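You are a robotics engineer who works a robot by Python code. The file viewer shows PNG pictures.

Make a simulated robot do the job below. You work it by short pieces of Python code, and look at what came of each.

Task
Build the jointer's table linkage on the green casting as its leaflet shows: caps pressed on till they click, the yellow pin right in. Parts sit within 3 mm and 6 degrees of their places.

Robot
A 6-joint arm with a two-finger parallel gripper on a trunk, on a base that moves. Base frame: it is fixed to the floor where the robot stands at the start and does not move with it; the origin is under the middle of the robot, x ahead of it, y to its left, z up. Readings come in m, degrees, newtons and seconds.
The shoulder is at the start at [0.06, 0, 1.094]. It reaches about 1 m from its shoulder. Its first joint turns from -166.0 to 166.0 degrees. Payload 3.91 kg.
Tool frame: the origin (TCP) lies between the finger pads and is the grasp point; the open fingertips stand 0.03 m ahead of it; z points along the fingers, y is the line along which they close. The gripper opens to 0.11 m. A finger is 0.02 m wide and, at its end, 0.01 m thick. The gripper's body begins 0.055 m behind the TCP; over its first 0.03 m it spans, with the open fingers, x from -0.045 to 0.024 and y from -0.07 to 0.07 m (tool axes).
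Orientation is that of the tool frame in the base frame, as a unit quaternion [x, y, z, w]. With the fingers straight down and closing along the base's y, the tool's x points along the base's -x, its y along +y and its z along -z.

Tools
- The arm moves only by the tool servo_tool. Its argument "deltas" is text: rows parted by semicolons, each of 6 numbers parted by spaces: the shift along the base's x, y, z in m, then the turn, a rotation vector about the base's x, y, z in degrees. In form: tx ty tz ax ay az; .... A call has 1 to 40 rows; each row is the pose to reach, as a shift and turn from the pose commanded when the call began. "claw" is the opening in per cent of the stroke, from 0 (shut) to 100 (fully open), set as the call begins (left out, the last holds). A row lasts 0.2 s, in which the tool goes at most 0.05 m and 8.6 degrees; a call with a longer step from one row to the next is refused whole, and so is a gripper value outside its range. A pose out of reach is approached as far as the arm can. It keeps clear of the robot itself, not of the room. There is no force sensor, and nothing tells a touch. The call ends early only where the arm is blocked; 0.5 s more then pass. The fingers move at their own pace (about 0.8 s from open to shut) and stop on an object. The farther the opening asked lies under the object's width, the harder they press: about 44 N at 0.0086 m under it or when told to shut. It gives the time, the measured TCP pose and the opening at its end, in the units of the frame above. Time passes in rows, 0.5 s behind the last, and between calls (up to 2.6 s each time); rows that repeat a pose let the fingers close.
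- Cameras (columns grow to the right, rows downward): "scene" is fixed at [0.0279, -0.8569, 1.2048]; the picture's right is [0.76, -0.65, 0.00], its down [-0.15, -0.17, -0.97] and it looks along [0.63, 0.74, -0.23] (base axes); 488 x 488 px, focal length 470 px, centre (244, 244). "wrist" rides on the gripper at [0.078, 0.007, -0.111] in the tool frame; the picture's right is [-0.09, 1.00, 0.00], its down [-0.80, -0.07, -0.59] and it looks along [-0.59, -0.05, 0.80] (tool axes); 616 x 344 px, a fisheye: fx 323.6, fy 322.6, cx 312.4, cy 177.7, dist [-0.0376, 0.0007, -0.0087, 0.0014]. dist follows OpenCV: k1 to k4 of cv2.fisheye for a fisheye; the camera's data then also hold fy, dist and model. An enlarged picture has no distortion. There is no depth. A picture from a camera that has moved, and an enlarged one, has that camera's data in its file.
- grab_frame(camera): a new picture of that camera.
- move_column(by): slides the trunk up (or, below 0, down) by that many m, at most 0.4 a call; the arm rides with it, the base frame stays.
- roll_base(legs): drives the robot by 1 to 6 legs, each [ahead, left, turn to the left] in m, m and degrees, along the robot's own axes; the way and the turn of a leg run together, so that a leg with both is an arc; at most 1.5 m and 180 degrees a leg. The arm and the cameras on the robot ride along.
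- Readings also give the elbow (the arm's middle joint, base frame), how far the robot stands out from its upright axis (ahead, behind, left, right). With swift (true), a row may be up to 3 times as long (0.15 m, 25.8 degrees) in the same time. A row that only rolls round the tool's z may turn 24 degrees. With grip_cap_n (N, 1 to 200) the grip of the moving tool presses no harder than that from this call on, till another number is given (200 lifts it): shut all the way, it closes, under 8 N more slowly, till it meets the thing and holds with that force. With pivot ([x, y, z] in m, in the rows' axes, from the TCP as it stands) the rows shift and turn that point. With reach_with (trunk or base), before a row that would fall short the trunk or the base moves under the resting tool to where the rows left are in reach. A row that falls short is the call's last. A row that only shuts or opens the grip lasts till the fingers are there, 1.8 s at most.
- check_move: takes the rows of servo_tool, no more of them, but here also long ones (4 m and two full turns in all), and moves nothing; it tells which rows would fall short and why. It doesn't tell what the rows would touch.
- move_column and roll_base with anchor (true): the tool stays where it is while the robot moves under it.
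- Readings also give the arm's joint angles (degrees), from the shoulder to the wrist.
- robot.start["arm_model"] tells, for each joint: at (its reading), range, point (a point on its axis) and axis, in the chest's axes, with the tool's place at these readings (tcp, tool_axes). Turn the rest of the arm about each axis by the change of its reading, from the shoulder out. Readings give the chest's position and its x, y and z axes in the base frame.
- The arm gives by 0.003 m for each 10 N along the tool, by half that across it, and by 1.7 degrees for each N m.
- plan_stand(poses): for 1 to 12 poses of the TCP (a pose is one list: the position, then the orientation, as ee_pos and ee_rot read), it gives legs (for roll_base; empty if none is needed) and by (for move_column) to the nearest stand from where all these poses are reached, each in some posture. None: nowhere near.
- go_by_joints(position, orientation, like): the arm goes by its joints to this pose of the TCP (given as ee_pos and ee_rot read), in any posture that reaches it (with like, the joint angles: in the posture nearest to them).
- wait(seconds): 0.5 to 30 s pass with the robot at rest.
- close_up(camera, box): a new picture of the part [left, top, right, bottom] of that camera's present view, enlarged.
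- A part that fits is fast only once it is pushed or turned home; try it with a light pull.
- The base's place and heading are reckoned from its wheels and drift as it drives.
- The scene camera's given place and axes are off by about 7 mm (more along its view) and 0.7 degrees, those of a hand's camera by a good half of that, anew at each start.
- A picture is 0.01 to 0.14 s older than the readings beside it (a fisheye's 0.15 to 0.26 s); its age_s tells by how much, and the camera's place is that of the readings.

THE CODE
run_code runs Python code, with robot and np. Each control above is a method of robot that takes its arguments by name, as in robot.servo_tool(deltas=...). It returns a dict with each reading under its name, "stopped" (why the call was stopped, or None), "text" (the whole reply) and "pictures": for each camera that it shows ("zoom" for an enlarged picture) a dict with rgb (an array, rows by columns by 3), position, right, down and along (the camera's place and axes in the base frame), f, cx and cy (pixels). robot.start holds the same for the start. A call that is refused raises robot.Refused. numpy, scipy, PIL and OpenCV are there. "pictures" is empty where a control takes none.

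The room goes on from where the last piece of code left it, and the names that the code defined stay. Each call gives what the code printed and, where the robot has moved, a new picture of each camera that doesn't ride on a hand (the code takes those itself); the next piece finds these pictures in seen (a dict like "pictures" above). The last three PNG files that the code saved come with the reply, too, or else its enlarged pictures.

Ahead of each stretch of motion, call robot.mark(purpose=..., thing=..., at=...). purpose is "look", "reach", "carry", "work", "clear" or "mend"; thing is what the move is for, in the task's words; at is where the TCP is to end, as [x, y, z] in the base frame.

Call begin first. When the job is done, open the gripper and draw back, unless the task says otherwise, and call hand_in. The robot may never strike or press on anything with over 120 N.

Request:
begin()

```text
The code runs in /workdir/runs/start0.
time_s: 0.0
ee_pos: [0.2085, 0.2925, 1.1393]
ee_rot: [0.001, 1.0, 0.0, 0.0]
finger_gap: 0.11
joint angles: [-74.5, 7.7, 0.0, 104.6, 0.0, 67.7, 74.5]
elbow: [0.061, 0.0085, 1.5287]
trunk travel left (down, up): [-0.509, 0.031]
robot x, y, heading: [0.0024, 0.0014, -0.0]
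stands out: [0.28, 0.28, 0.364, 0.28]
chest position: [0.0004, -0.0002, 1.0942]
chest axes: [[1.0, 0.0, 0.0002], [0.0, 1.0, -0.0007], [-0.0002, 0.0007, 1.0]]
at 0 s; pictures: scene
```

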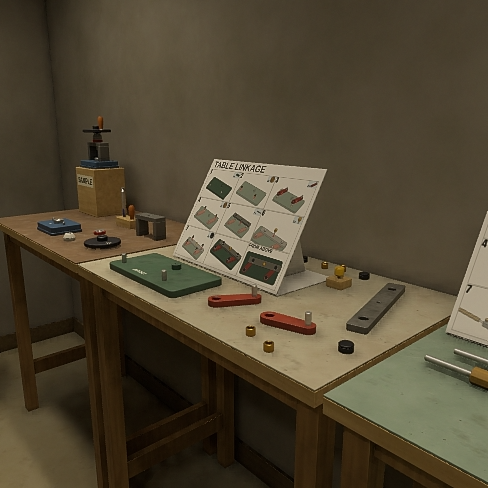

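```python
import numpy as np, cv2
from PIL import Image
print({k:(v if k!='pictures' else list(v.keys())) for k,v in robot.start.items()})
def save(name, pic):
    Image.fromarray(pic['rgb']).save(name)
r=robot.close_up(camera='scene', box=[170,150,330,310]); print(r['text']); save('a.png', r['pictures']['zoom']); print(r['pictures']['zoom']['rgb'].shape)
r=robot.close_up(camera='scene', box=[100,210,260,330]); save('b.png', r['pictures']['zoom'])
r=robot.close_up(camera='scene', box=[230,230,420,380]); save('c.png', r['pictures']['zoom'])
```

```text
{'stopped': None, 'text': 'time_s: 0.0\nee_pos: [0.2085, 0.2925, 1.1393]\nee_rot: [0.001, 1.0, 0.0, 0.0]\nfinger_gap: 0.11\njoint angles: [-74.5, 7.7, 0.0, 104.6, 0.0, 67.7, 74.5]\nelbow: [0.061, 0.0085, 1.5287]\ntrunk travel left (down, up): [-0.509, 0.031]\nrobot x, y, heading: [0.0024, 0.0014, -0.0]\nstands out: [0.28, 0.28, 0.364, 0.28]\nchest position: [0.0004, -0.0002, 1.0942]\nchest axes: [[1.0, 0.0, 0.0002], [0.0, 1.0, -0.0007], [-0.0002, 0.0007, 1.0]]', 'time_s': 0.0, 'ee_pos': [0.2085, 0.2925, 1.1393], 'ee_rot': [0.001, 1.0, 0.0, 0.0], 'finger_gap': 0.11, 'joint angles': [-74.5, 7.7, 0.0, 104.6, 0.0, 67.7, 74.5], 'elbow': [0.061, 0.0085, 1.5287], 'trunk travel left (down, up)': [-0.509, 0.031], 'robot x, y, heading': [0.0024, 0.0014, -0.0], 'stands out': [0.28, 0.28, 0.364, 0.28], 'chest position': [0.0004, -0.0002, 1.0942], 'chest axes': [[1.0, 0.0, 0.0002], [0.0, 1.0, -0.0007], [-0.0002, 0.0007, 1.0]], 'pictures': ['scene', 'wrist'], 'arm_model': {'at': [-74.49, 7.69, 0.0, 104.63, 0.0, 67.68, 74.49], 'range': [[-164.0, 164.0], [-84.0, 118.0], [0.0, 0.0], [2.0, 152.0], [-164.0, 164.0], [-115.0, 115.0], [-172.0, 172.0]], 'point': [[0.0602, -0.0006, -0.1799], [0.0602, -0.0008, 0.0001], [0.0649, 0.0158, 0.128], [0.0625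, 0.0066, 0.4329], [0.0859, 0.0911, 0.343], [0.2091, 0.2919, 0.2502], [0.2091, 0.292, 0.1802]], 'axis': [[-0.0002, 0.0007, -1.0], [-0.9636, 0.2674, 0.0004], [0.0, 0.0, 0.0], [-0.9636, 0.2674, 0.0004], [0.2473, 0.8917, -0.3791], [-0.9636, 0.2674, 0.0004], [-0.0002, 0.0007, -1.0]], 'slides': [False, False, False, False, False, False, False], 'tcp': [0.2091, 0.2921, 0.0452], 'tool_axes': [[-1.0, 0.0, 0.0002], [0.0, 1.0, 0.0007], [-0.0002, 0.0007, -1.0]]}}
3.05 times; it has an f, cx and cy of its own
(488, 488, 3)
at 0 s; pictures: a.png, b.png, c.png
```

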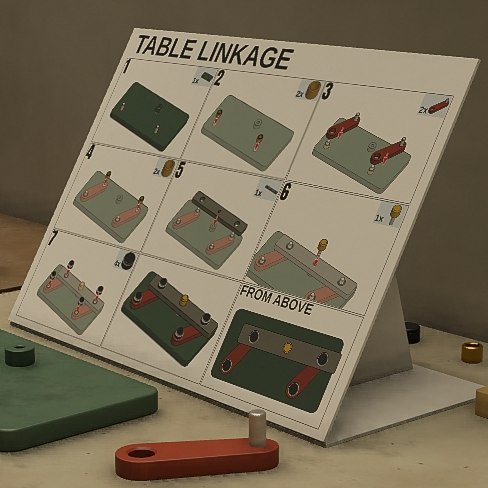

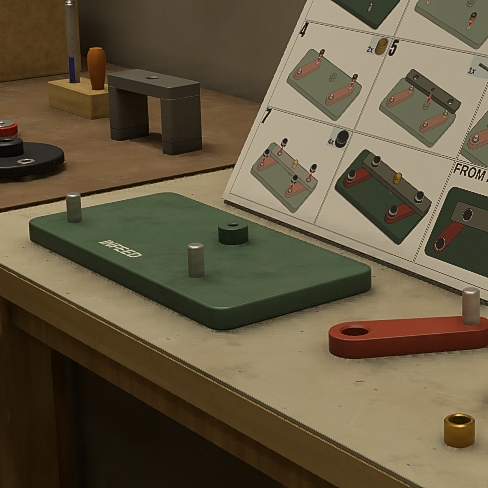

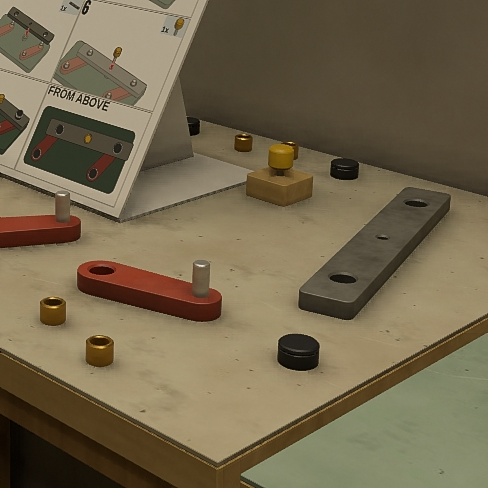

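```python
def zoom(cam, box, name=None, up=1):
    r=robot.close_up(camera=cam, box=box); p=r['pictures']['zoom']
    if name:
        im=Image.fromarray(p['rgb'])
        if up!=1: im=im.resize((int(im.width*up),int(im.height*up)),Image.LANCZOS)
        im.save(name)
    return p
zoom('scene',[195,160,275,240],'a.png',2)
zoom('scene',[250,170,330,250],'b.png',2)
zoom('scene',[175,195,255,275],'c.png',2)
```

```text
at 0 s; pictures: a.png, b.png, c.png
```

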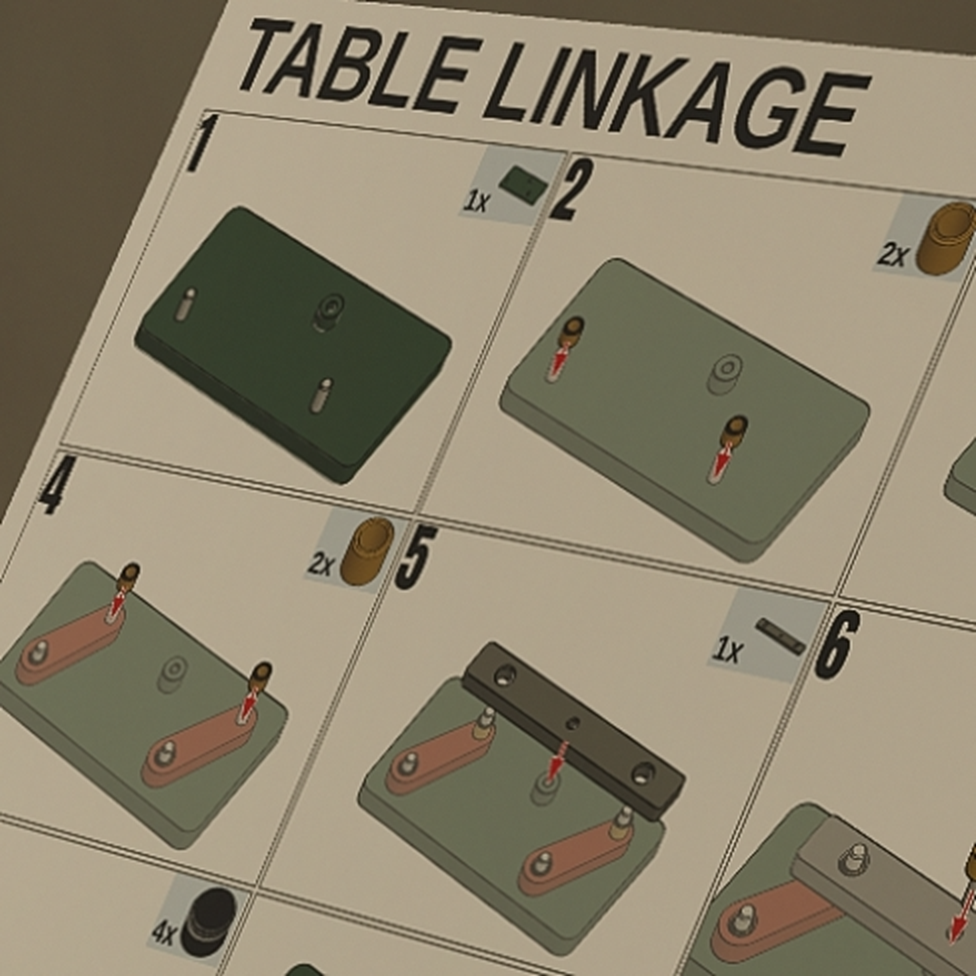

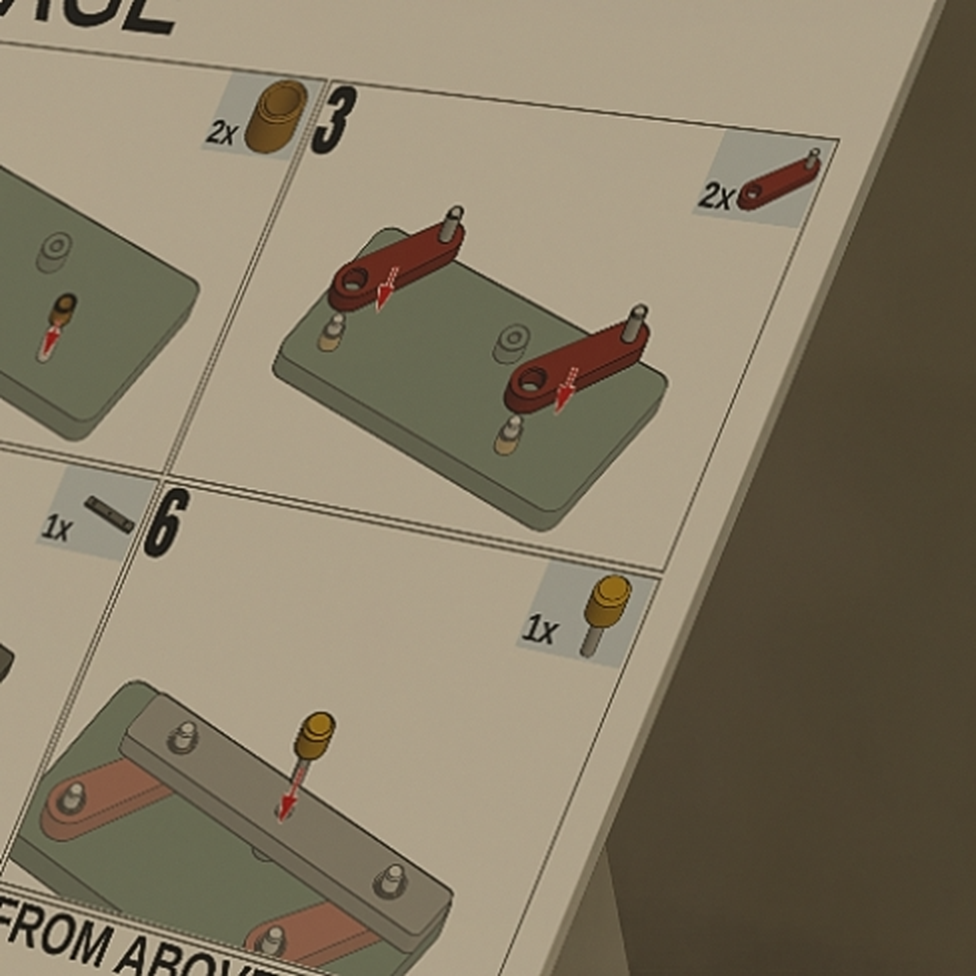

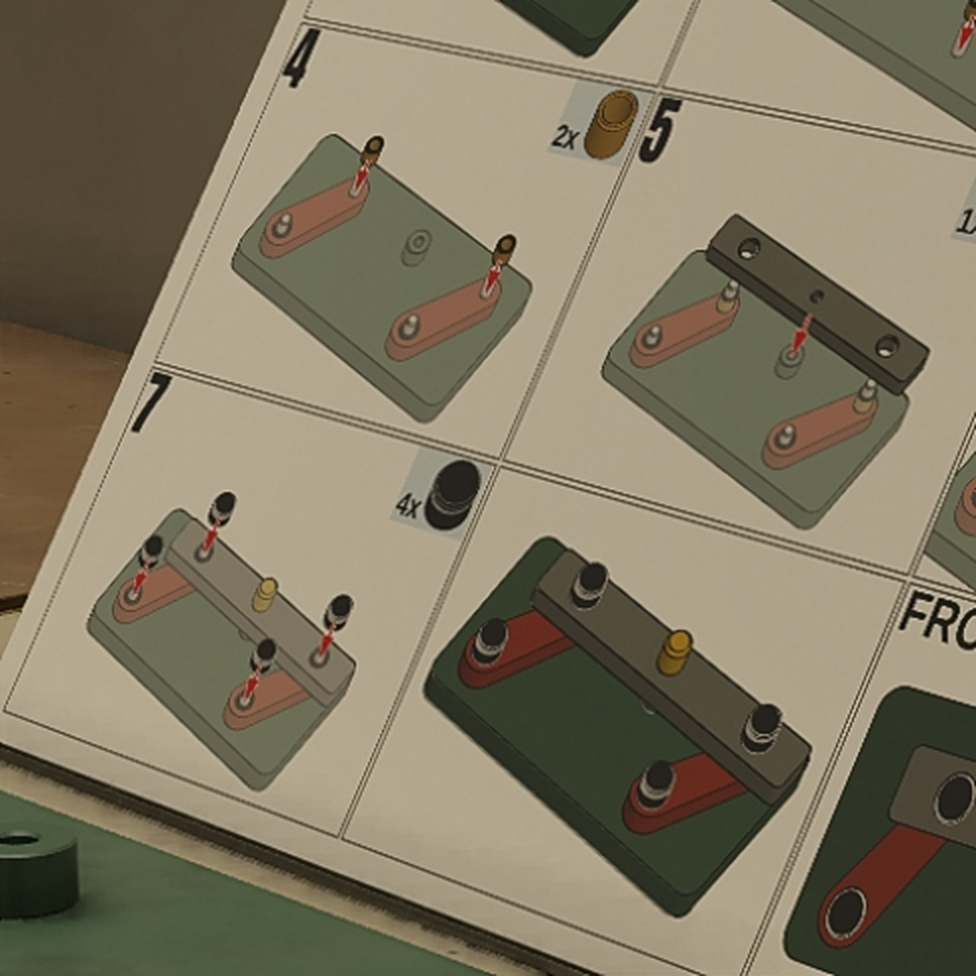

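```python
zoom('scene',[205,215,290,300],'a.png',2)
zoom('scene',[235,240,295,300],'b.png',2)
save('c.png',robot.start['pictures']['wrist'])
for k,p in robot.start['pictures'].items():
    print(k,{a:b for a,b in p.items() if a!='rgb'})
```

```text
scene {'position': array([ 0.0279, -0.8569,  1.2048]), 'right': array([ 0.7616, -0.648 ,  0.    ]), 'down': array([-0.1479, -0.1738, -0.9736]), 'along': array([ 0.6309,  0.7415, -0.2282]), 'f': 469.6, 'cx': 244.0, 'cy': 244.0, 'age_s': 0.08}
wrist {'position': array([0.1321, 0.3014, 1.2503]), 'right': array([8.820e-02, 9.961e-01, 8.000e-04]), 'down': array([ 0.8007, -0.0714,  0.5947]), 'along': array([ 0.5925, -0.0518, -0.8039]), 'f': 323.6, 'cx': 312.4, 'cy': 177.7, 'fy': 322.6, 'dist': array([-0.0376,  0.0007, -0.0087,  0.0014]), 'model': 'fisheye', 'age_s': 0.199}
at 0 s; pictures: a.png, b.png, c.png
```

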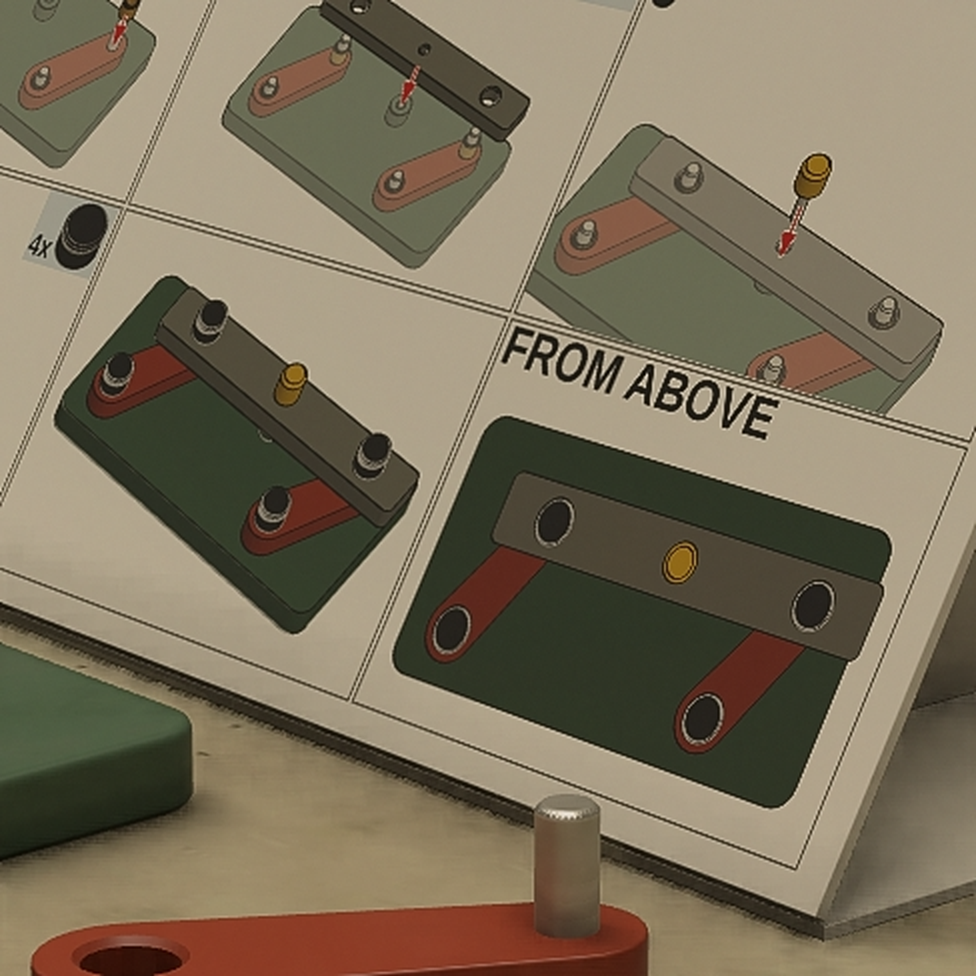

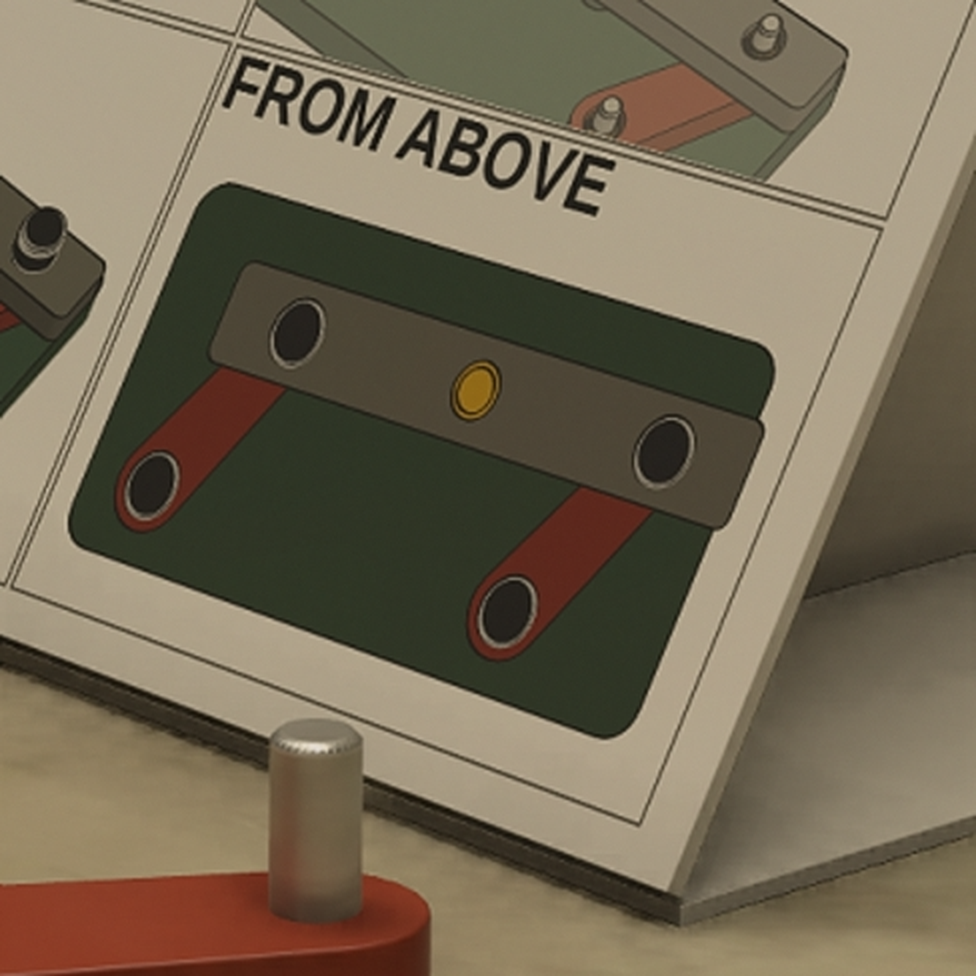

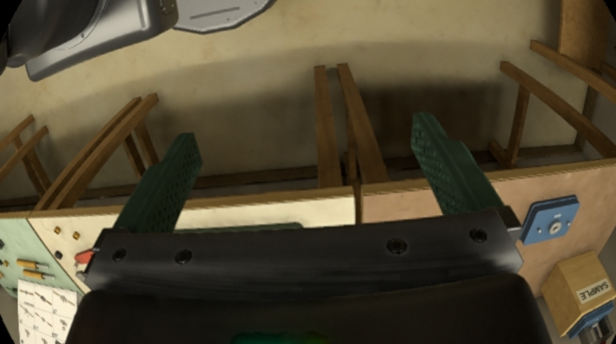

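```python
from scipy.spatial.transform import Rotation as Rot
def camR(p): return np.array([p['right'],p['down'],p['along']],float)
def ray(p,uv):
    u,v=uv
    if p.get('model')=='fisheye':
        K=np.array([[p['f'],0,p['cx']],[0,p['fy'],p['cy']],[0,0,1.]])
        x=(u-p['cx'])/p['f']; y=(v-p['cy'])/p['fy']; td=np.hypot(x,y); th=td; k=p['dist']
        for _ in range(30):
            th=td/(1+k[0]*th**2+k[1]*th**4+k[2]*th**6+k[3]*th**8)
        d=np.array([x/td*np.sin(th),y/td*np.sin(th),np.cos(th)])
    else:
        d=np.array([(u-p['cx'])/p['f'],(v-p['cy'])/p.get('fy',p['f']),1.])
    d=camR(p).T@d
    return np.array(p['position'],float), d/np.linalg.norm(d)
def proj(p,X):
    X=np.asarray(X,float); c=(X-p['position'])@camR(p).T
    if p.get('model')=='fisheye':
        r=np.hypot(c[...,0],c[...,1]); th=np.arctan2(r,c[...,2]); k=p['dist']
        td=th*(1+k[0]*th**2+k[1]*th**4+k[2]*th**6+k[3]*th**8)
        return np.stack([p['cx']+p['f']*td*c[...,0]/r,p['cy']+p['fy']*td*c[...,1]/r],-1)
    return np.stack([p['cx']+p['f']*c[...,0]/c[...,2],p['cy']+p.get('fy',p['f'])*c[...,1]/c[...,2]],-1)
def atz(p,uv,z):
    o,d=ray(p,uv); return o+d*(z-o[2])/d[2]
def tri(obs):
    A=np.zeros((3,3));b=np.zeros(3)
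    for p,uv in obs:
        o,d=ray(p,uv);M=np.eye(3)-np.outer(d,d);A+=M;b+=M@o
    X=np.linalg.solve(A,b)
    res=[np.linalg.norm(np.cross(X-ray(p,uv)[0],ray(p,uv)[1])) for p,uv in obs]
    return X,np.round(res,4)
np.set_printoptions(precision=4,suppress=True,linewidth=150)
S0=robot.start['pictures']['scene']; W0=robot.start['pictures']['wrist']
zw1=zoom('wrist',[20,200,120,300],'a.png',2)
print({a:b for a,b in zw1.items() if a!='rgb'}, zw1['rgb'].shape)
zw2=zoom('wrist',[180,170,380,270],'b.png',2)
print({a:b for a,b in zw2.items() if a!='rgb'}, zw2['rgb'].shape)
zs1=zoom('scene',[230,290,330,390],'c.png',2)
print({a:b for a,b in zs1.items() if a!='rgb'}, zs1['rgb'].shape)
```

```text
{'position': array([0.1321, 0.3014, 1.2503]), 'right': array([0.0882, 0.9961, 0.0008]), 'down': array([ 0.8007, -0.0714,  0.5947]), 'along': array([ 0.5925, -0.0518, -0.8039]), 'f': 731.8, 'cx': 1120.7, 'cy': 43.3, 'age_s': 0.199} (616, 616, 3)
{'position': array([0.1321, 0.3014, 1.2503]), 'right': array([0.0882, 0.9961, 0.0008]), 'down': array([ 0.8007, -0.0714,  0.5947]), 'along': array([ 0.5925, -0.0518, -0.8039]), 'f': 917.3, 'cx': 414.6, 'cy': 174.4, 'age_s': 0.199} (616, 616, 3)
{'position': array([ 0.0279, -0.8569,  1.2048]), 'right': array([ 0.7616, -0.648 ,  0.    ]), 'down': array([-0.1479, -0.1738, -0.9736]), 'along': array([ 0.6309,  0.7415, -0.2282]), 'f': 2291.7, 'cx': 68.3, 'cy': -224.5, 'age_s': 0.08} (488, 488, 3)
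at 0 s; pictures: a.png, b.png, c.png
```

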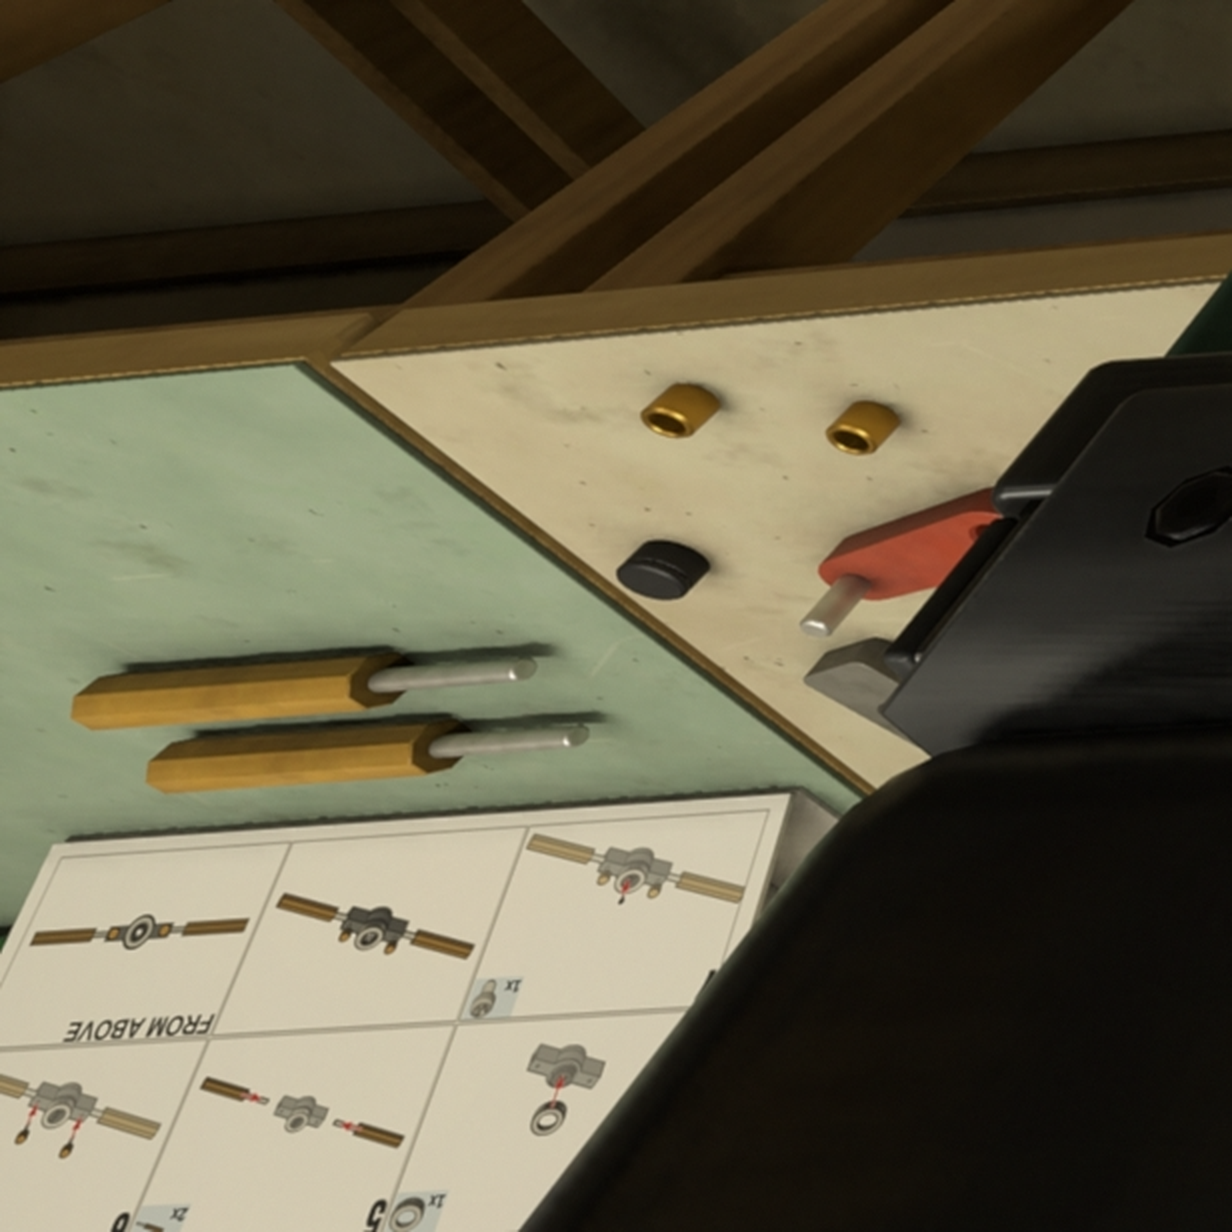

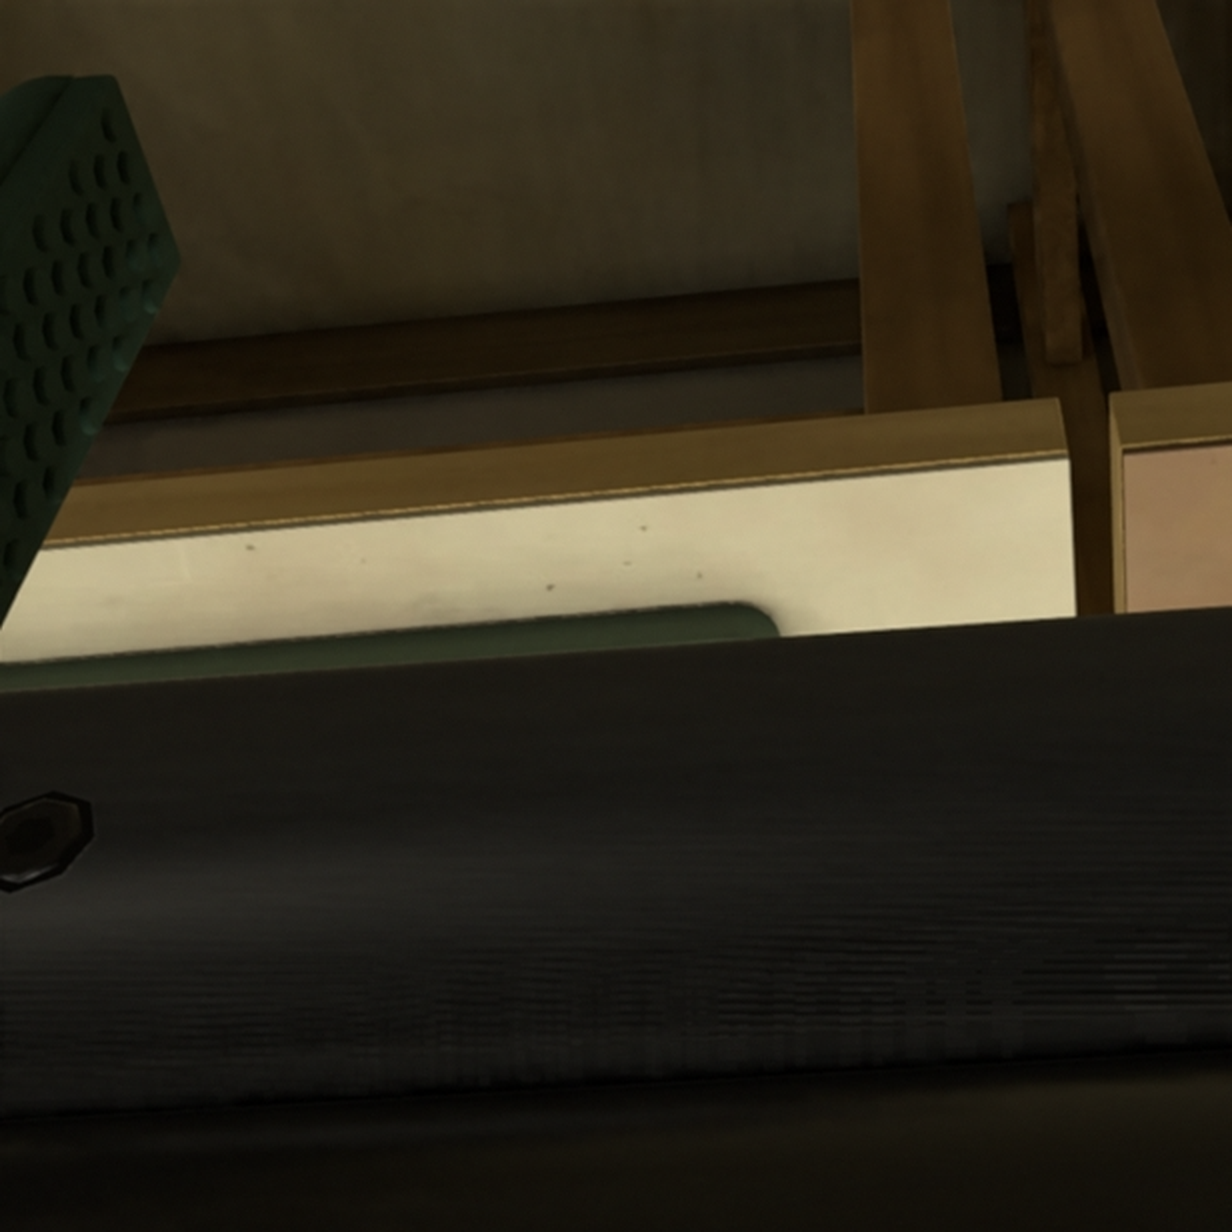

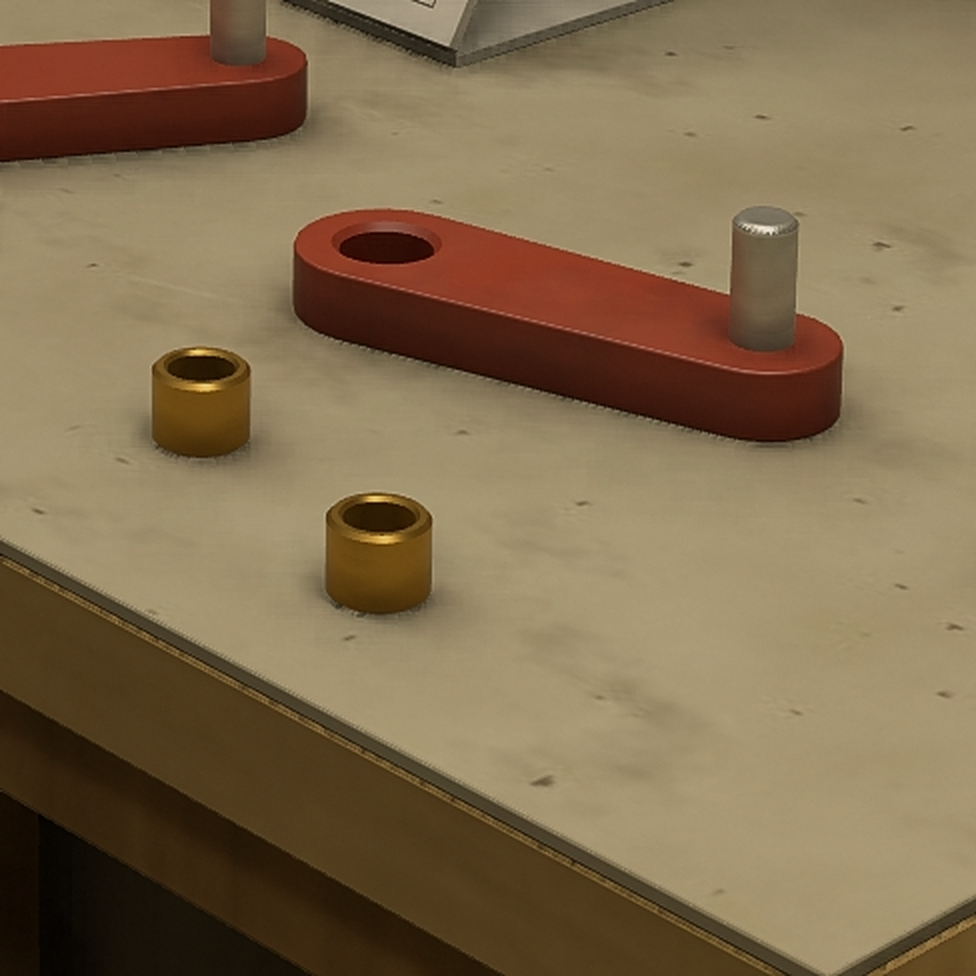

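```python
h=lambda u,v:((u+0.5)/2-0.5,(v+0.5)/2-0.5)
for n,a,b in [('bushA',(667,421),(379,514)),('bushB',(851,438),(201,366)),('pin',(816,627),(765,219)),('corner',(330,360),(848,966))]:
    print(n,tri([(zw1,h(*a)),(zs1,h(*b))]))
print(tri([(zw2,h(1068,459)),(S0,(77,263))]))
zs2=zoom('scene',[280,240,380,340],'a.png',2)
zs3=zoom('scene',[100,230,230,310],'b.png',2)
zs4=zoom('scene',[320,270,420,370],'c.png',2)
```

```text
bushA (array([ 0.5173, -0.3432,  0.8728]), array([0.001, 0.001]))
bushB (array([ 0.5335, -0.2791,  0.8732]), array([0.0016, 0.0016]))
pin (array([ 0.62  , -0.3356,  0.8961]), array([0.0015, 0.0015]))
corner (array([ 0.4876, -0.4724,  0.858 ]), array([0.001, 0.001]))
(array([0.4618, 0.3374, 0.8702]), array([0.0055, 0.0055]))
at 0 s; pictures: a.png, b.png, c.png
```

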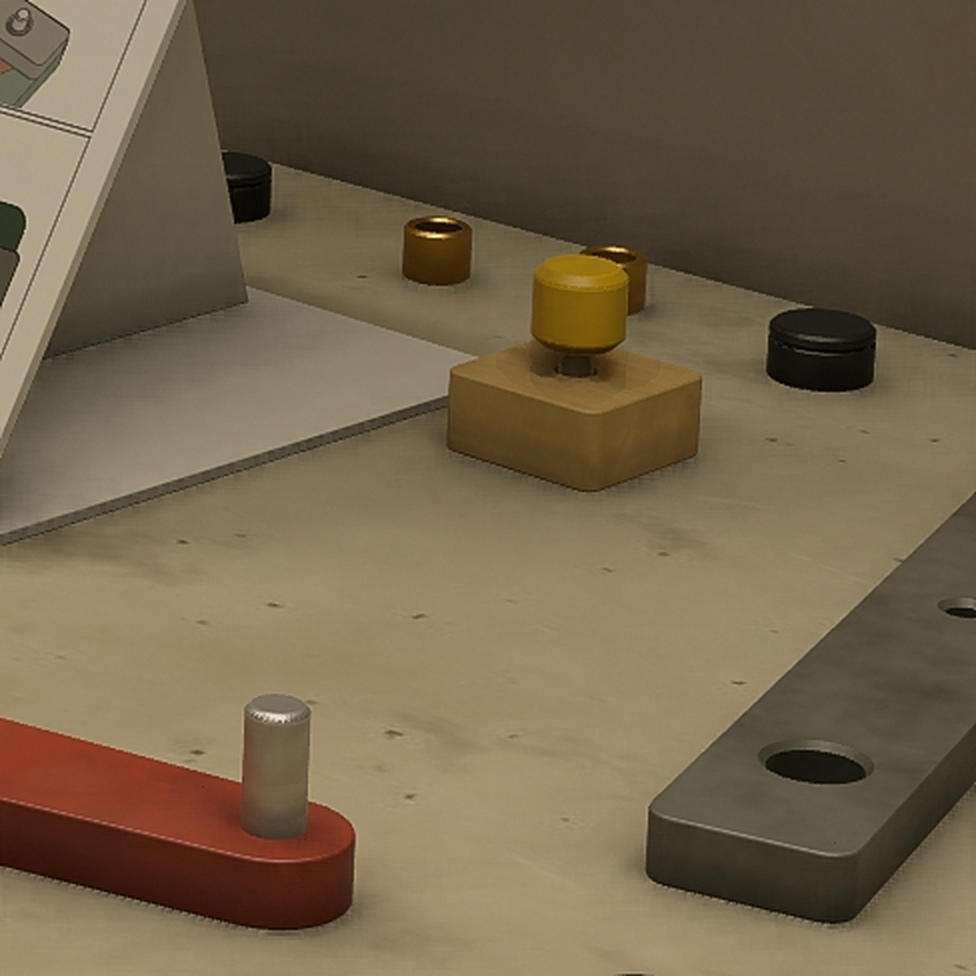

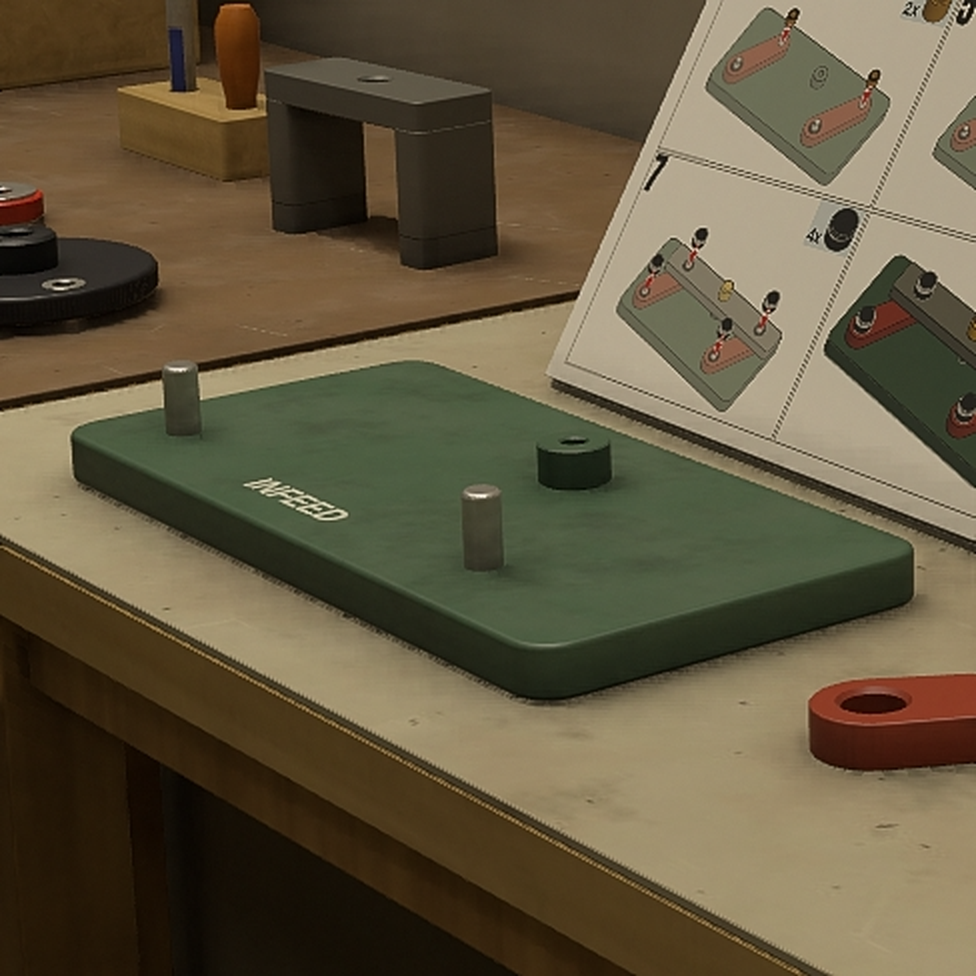

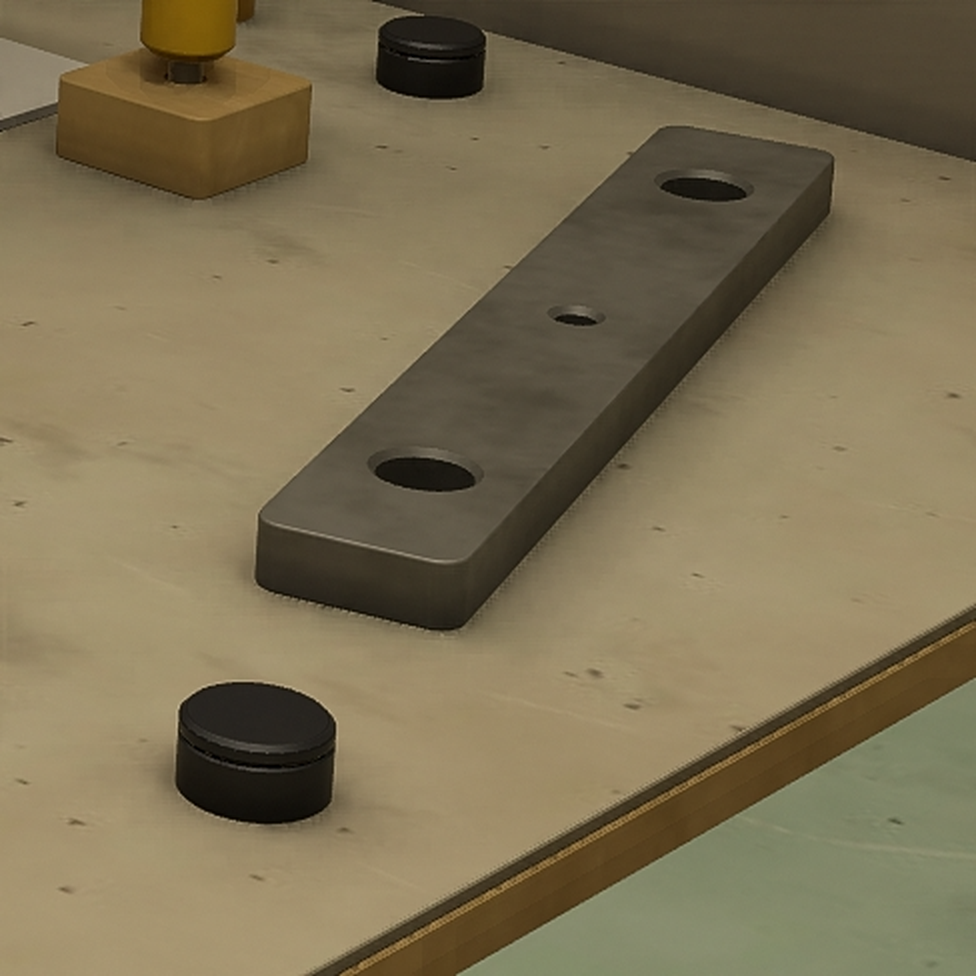

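```python
ZT=0.859
def P(n,p,uv,dz,hh=True):
    X=atz(p,h(*uv) if hh else uv,ZT+dz); 
    d=np.dot(X-p['position'],p['along']); print(n,X,'mm/px(2x)',round(d/p['f']/2*1000,4)); return X
P('bushA',zs1,(379,514),0.014);P('bushB',zs1,(201,366),0.014)
P('link2 hole',zs1,(387,243),0.012);P('link2 pinbase',zs1,(763,338),0.012);P('link2 bottom front',zs1,(770,441),0.0)
P('bushC',zs2,(437,228),0.014);P('bushD',zs2,(613,257),0.014);P('capfar',zs2,(822,325),0.015);P('caphid',zs2,(225,165),0.015)
P('ypin top',zs2,(580,273),0.05);P('block bottom',zs2,(590,490),0.0);P('block l',zs2,(448,446),0.0);P('block r',zs2,(698,454),0.0)
P('stand back corner',zs2,(500,365),0.0)
P('cast near corner',zs3,(545,698),0);P('cast left',zs3,(74,480),0);P('cast right',zs3,(914,598),0)
P('post L',zs3,(184,430),0.016);P('post R',zs3,(484,564),0.016);P('boss',zs3,(575,478),0.016)
P('leaflet L',zs3,(551,388),0);P('leaflet R',zs1,(457,66),0)
P('link1 hole',zs3,(873,699),0.012);P('link1 pin',zs1,(238,55),0.012)
P('bar h1',zs4,(426,468),0.012);P('bar h2',zs4,(576,315),0.012);P('bar h3',zs4,(704,185),0.012);P('capnear',zs4,(257,718),0.015)
P('table back',zs4,(976,160),0);P('table back',zs2,(272,163),0)
# leaflet top corners: assume the same y as the bottom corners
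for uv in [(214,159),(327,169)]:
    o,d=ray(S0,uv)
    for t in np.arange(0.9,1.5,0.05): print(uv,o+d*t)
```

```text
bushA [ 0.5187 -0.3425  0.873 ] mm/px(2x) 0.1673
bushB [ 0.5367 -0.2767  0.873 ] mm/px(2x) 0.1804
link2 hole [ 0.6065 -0.2518  0.871 ] mm/px(2x) 0.1941
link2 pinbase [ 0.6271 -0.3306  0.871 ] mm/px(2x) 0.1842
link2 bottom front [ 0.6143 -0.3444  0.859 ] mm/px(2x) 0.1809
bushC [ 0.9627 -0.0863  0.873 ] mm/px(2x) 0.2699
bushD [ 0.976 -0.135  0.873] mm/px(2x) 0.2638
capfar [ 0.9631 -0.21    0.874 ] mm/px(2x) 0.2499
caphid [ 0.9657 -0.0063  0.874 ] mm/px(2x) 0.2832
ypin top [ 0.8564 -0.2169  0.909 ] mm/px(2x) 0.2323
block bottom [ 0.8529 -0.2255  0.859 ] mm/px(2x) 0.2329
block l [ 0.853  -0.1828  0.859 ] mm/px(2x) 0.2398
block r [ 0.8937 -0.2254  0.859 ] mm/px(2x) 0.2386
stand back corner [ 0.9138 -0.1488  0.859 ] mm/px(2x) 0.2537
cast near corner [ 0.5344 -0.0226  0.859 ] mm/px(2x) 0.2885
cast left [0.529  0.2772 0.859 ] mm/px(2x) 0.3506
cast right [ 0.6721 -0.0185  0.859 ] mm/px(2x) 0.314
post L [0.5627 0.2589 0.875 ] mm/px(2x) 0.3517
post R [0.5618 0.0554 0.875 ] mm/px(2x) 0.3088
boss [0.6347 0.1182 0.875 ] mm/px(2x) 0.335
leaflet L [0.7244 0.2775 0.859 ] mm/px(2x) 0.3856
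leaflet R [ 0.7118 -0.1635  0.859 ] mm/px(2x) 0.2235
link1 hole [ 0.5859 -0.1114  0.871 ] mm/px(2x) 0.2783
link1 pin [ 0.6568 -0.1516  0.871 ] mm/px(2x) 0.2173
bar h1 [ 0.7294 -0.3763  0.871 ] mm/px(2x) 0.1909
bar h2 [ 0.8233 -0.3463  0.871 ] mm/px(2x) 0.2087
bar h3 [ 0.9181 -0.3161  0.871 ] mm/px(2x) 0.2266
capnear [ 0.6106 -0.4279  0.874 ] mm/px(2x) 0.1661
table back [ 1.016  -0.3283  0.859 ] mm/px(2x) 0.2387
table back [1.0206 0.0248 0.859 ] mm/px(2x) 0.2965
(214, 159) [ 0.5662 -0.1371  1.1589]
(214, 159) [ 0.5961 -0.0971  1.1563]
(214, 159) [ 0.626  -0.0571  1.1538]
(214, 159) [ 0.6559 -0.0171  1.1512]
(214, 159) [0.6858 0.0229 1.1487]
(214, 159) [0.7157 0.0628 1.1461]
(214, 159) [0.7456 0.1028 1.1435]
(214, 159) [0.7755 0.1428 1.141 ]
(214, 159) [0.8055 0.1828 1.1384]
(214, 159) [0.8354 0.2228 1.1359]
(214, 159) [0.8653 0.2628 1.1333]
(214, 159) [0.8952 0.3028 1.1308]
(327, 169) [ 0.7188 -0.2837  1.1411]
(327, 169) [ 0.7572 -0.2518  1.1376]
(327, 169) [ 0.7956 -0.22    1.1341]
(327, 169) [ 0.834  -0.1881  1.1305]
(327, 169) [ 0.8723 -0.1563  1.127 ]
(327, 169) [ 0.9107 -0.1244  1.1235]
(327, 169) [ 0.9491 -0.0926  1.1199]
(327, 169) [ 0.9875 -0.0607  1.1164]
(327, 169) [ 1.0259 -0.0289  1.1129]
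(327, 169) [1.0643 0.0029 1.1093]
(327, 169) [1.1026 0.0348 1.1058]
(327, 169) [1.141  0.0666 1.1022]
at 0 s; pictures: none, as the robot has not moved
```

```python
print(atz(zs2,h(248,302),0.862))
print('corner L', atz(zw2,h(1068,459),ZT), atz(S0,(77,263),ZT), 'corner R', atz(zw1,h(330,360),ZT))
zw3=zoom('wrist',[0,0,300,230],'a.png',2)
zw4=zoom('wrist',[180,0,440,230],'b.png',2)
zs5=zoom('scene',[0,250,238,488],'c.png',2)
```

```text
[ 0.8994 -0.076   0.862 ]
corner L [0.4641 0.3387 0.859 ] [0.4855 0.39   0.859 ] corner R [ 0.4854 -0.4689  0.859 ]
at 0 s; pictures: a.png, b.png, c.png
```

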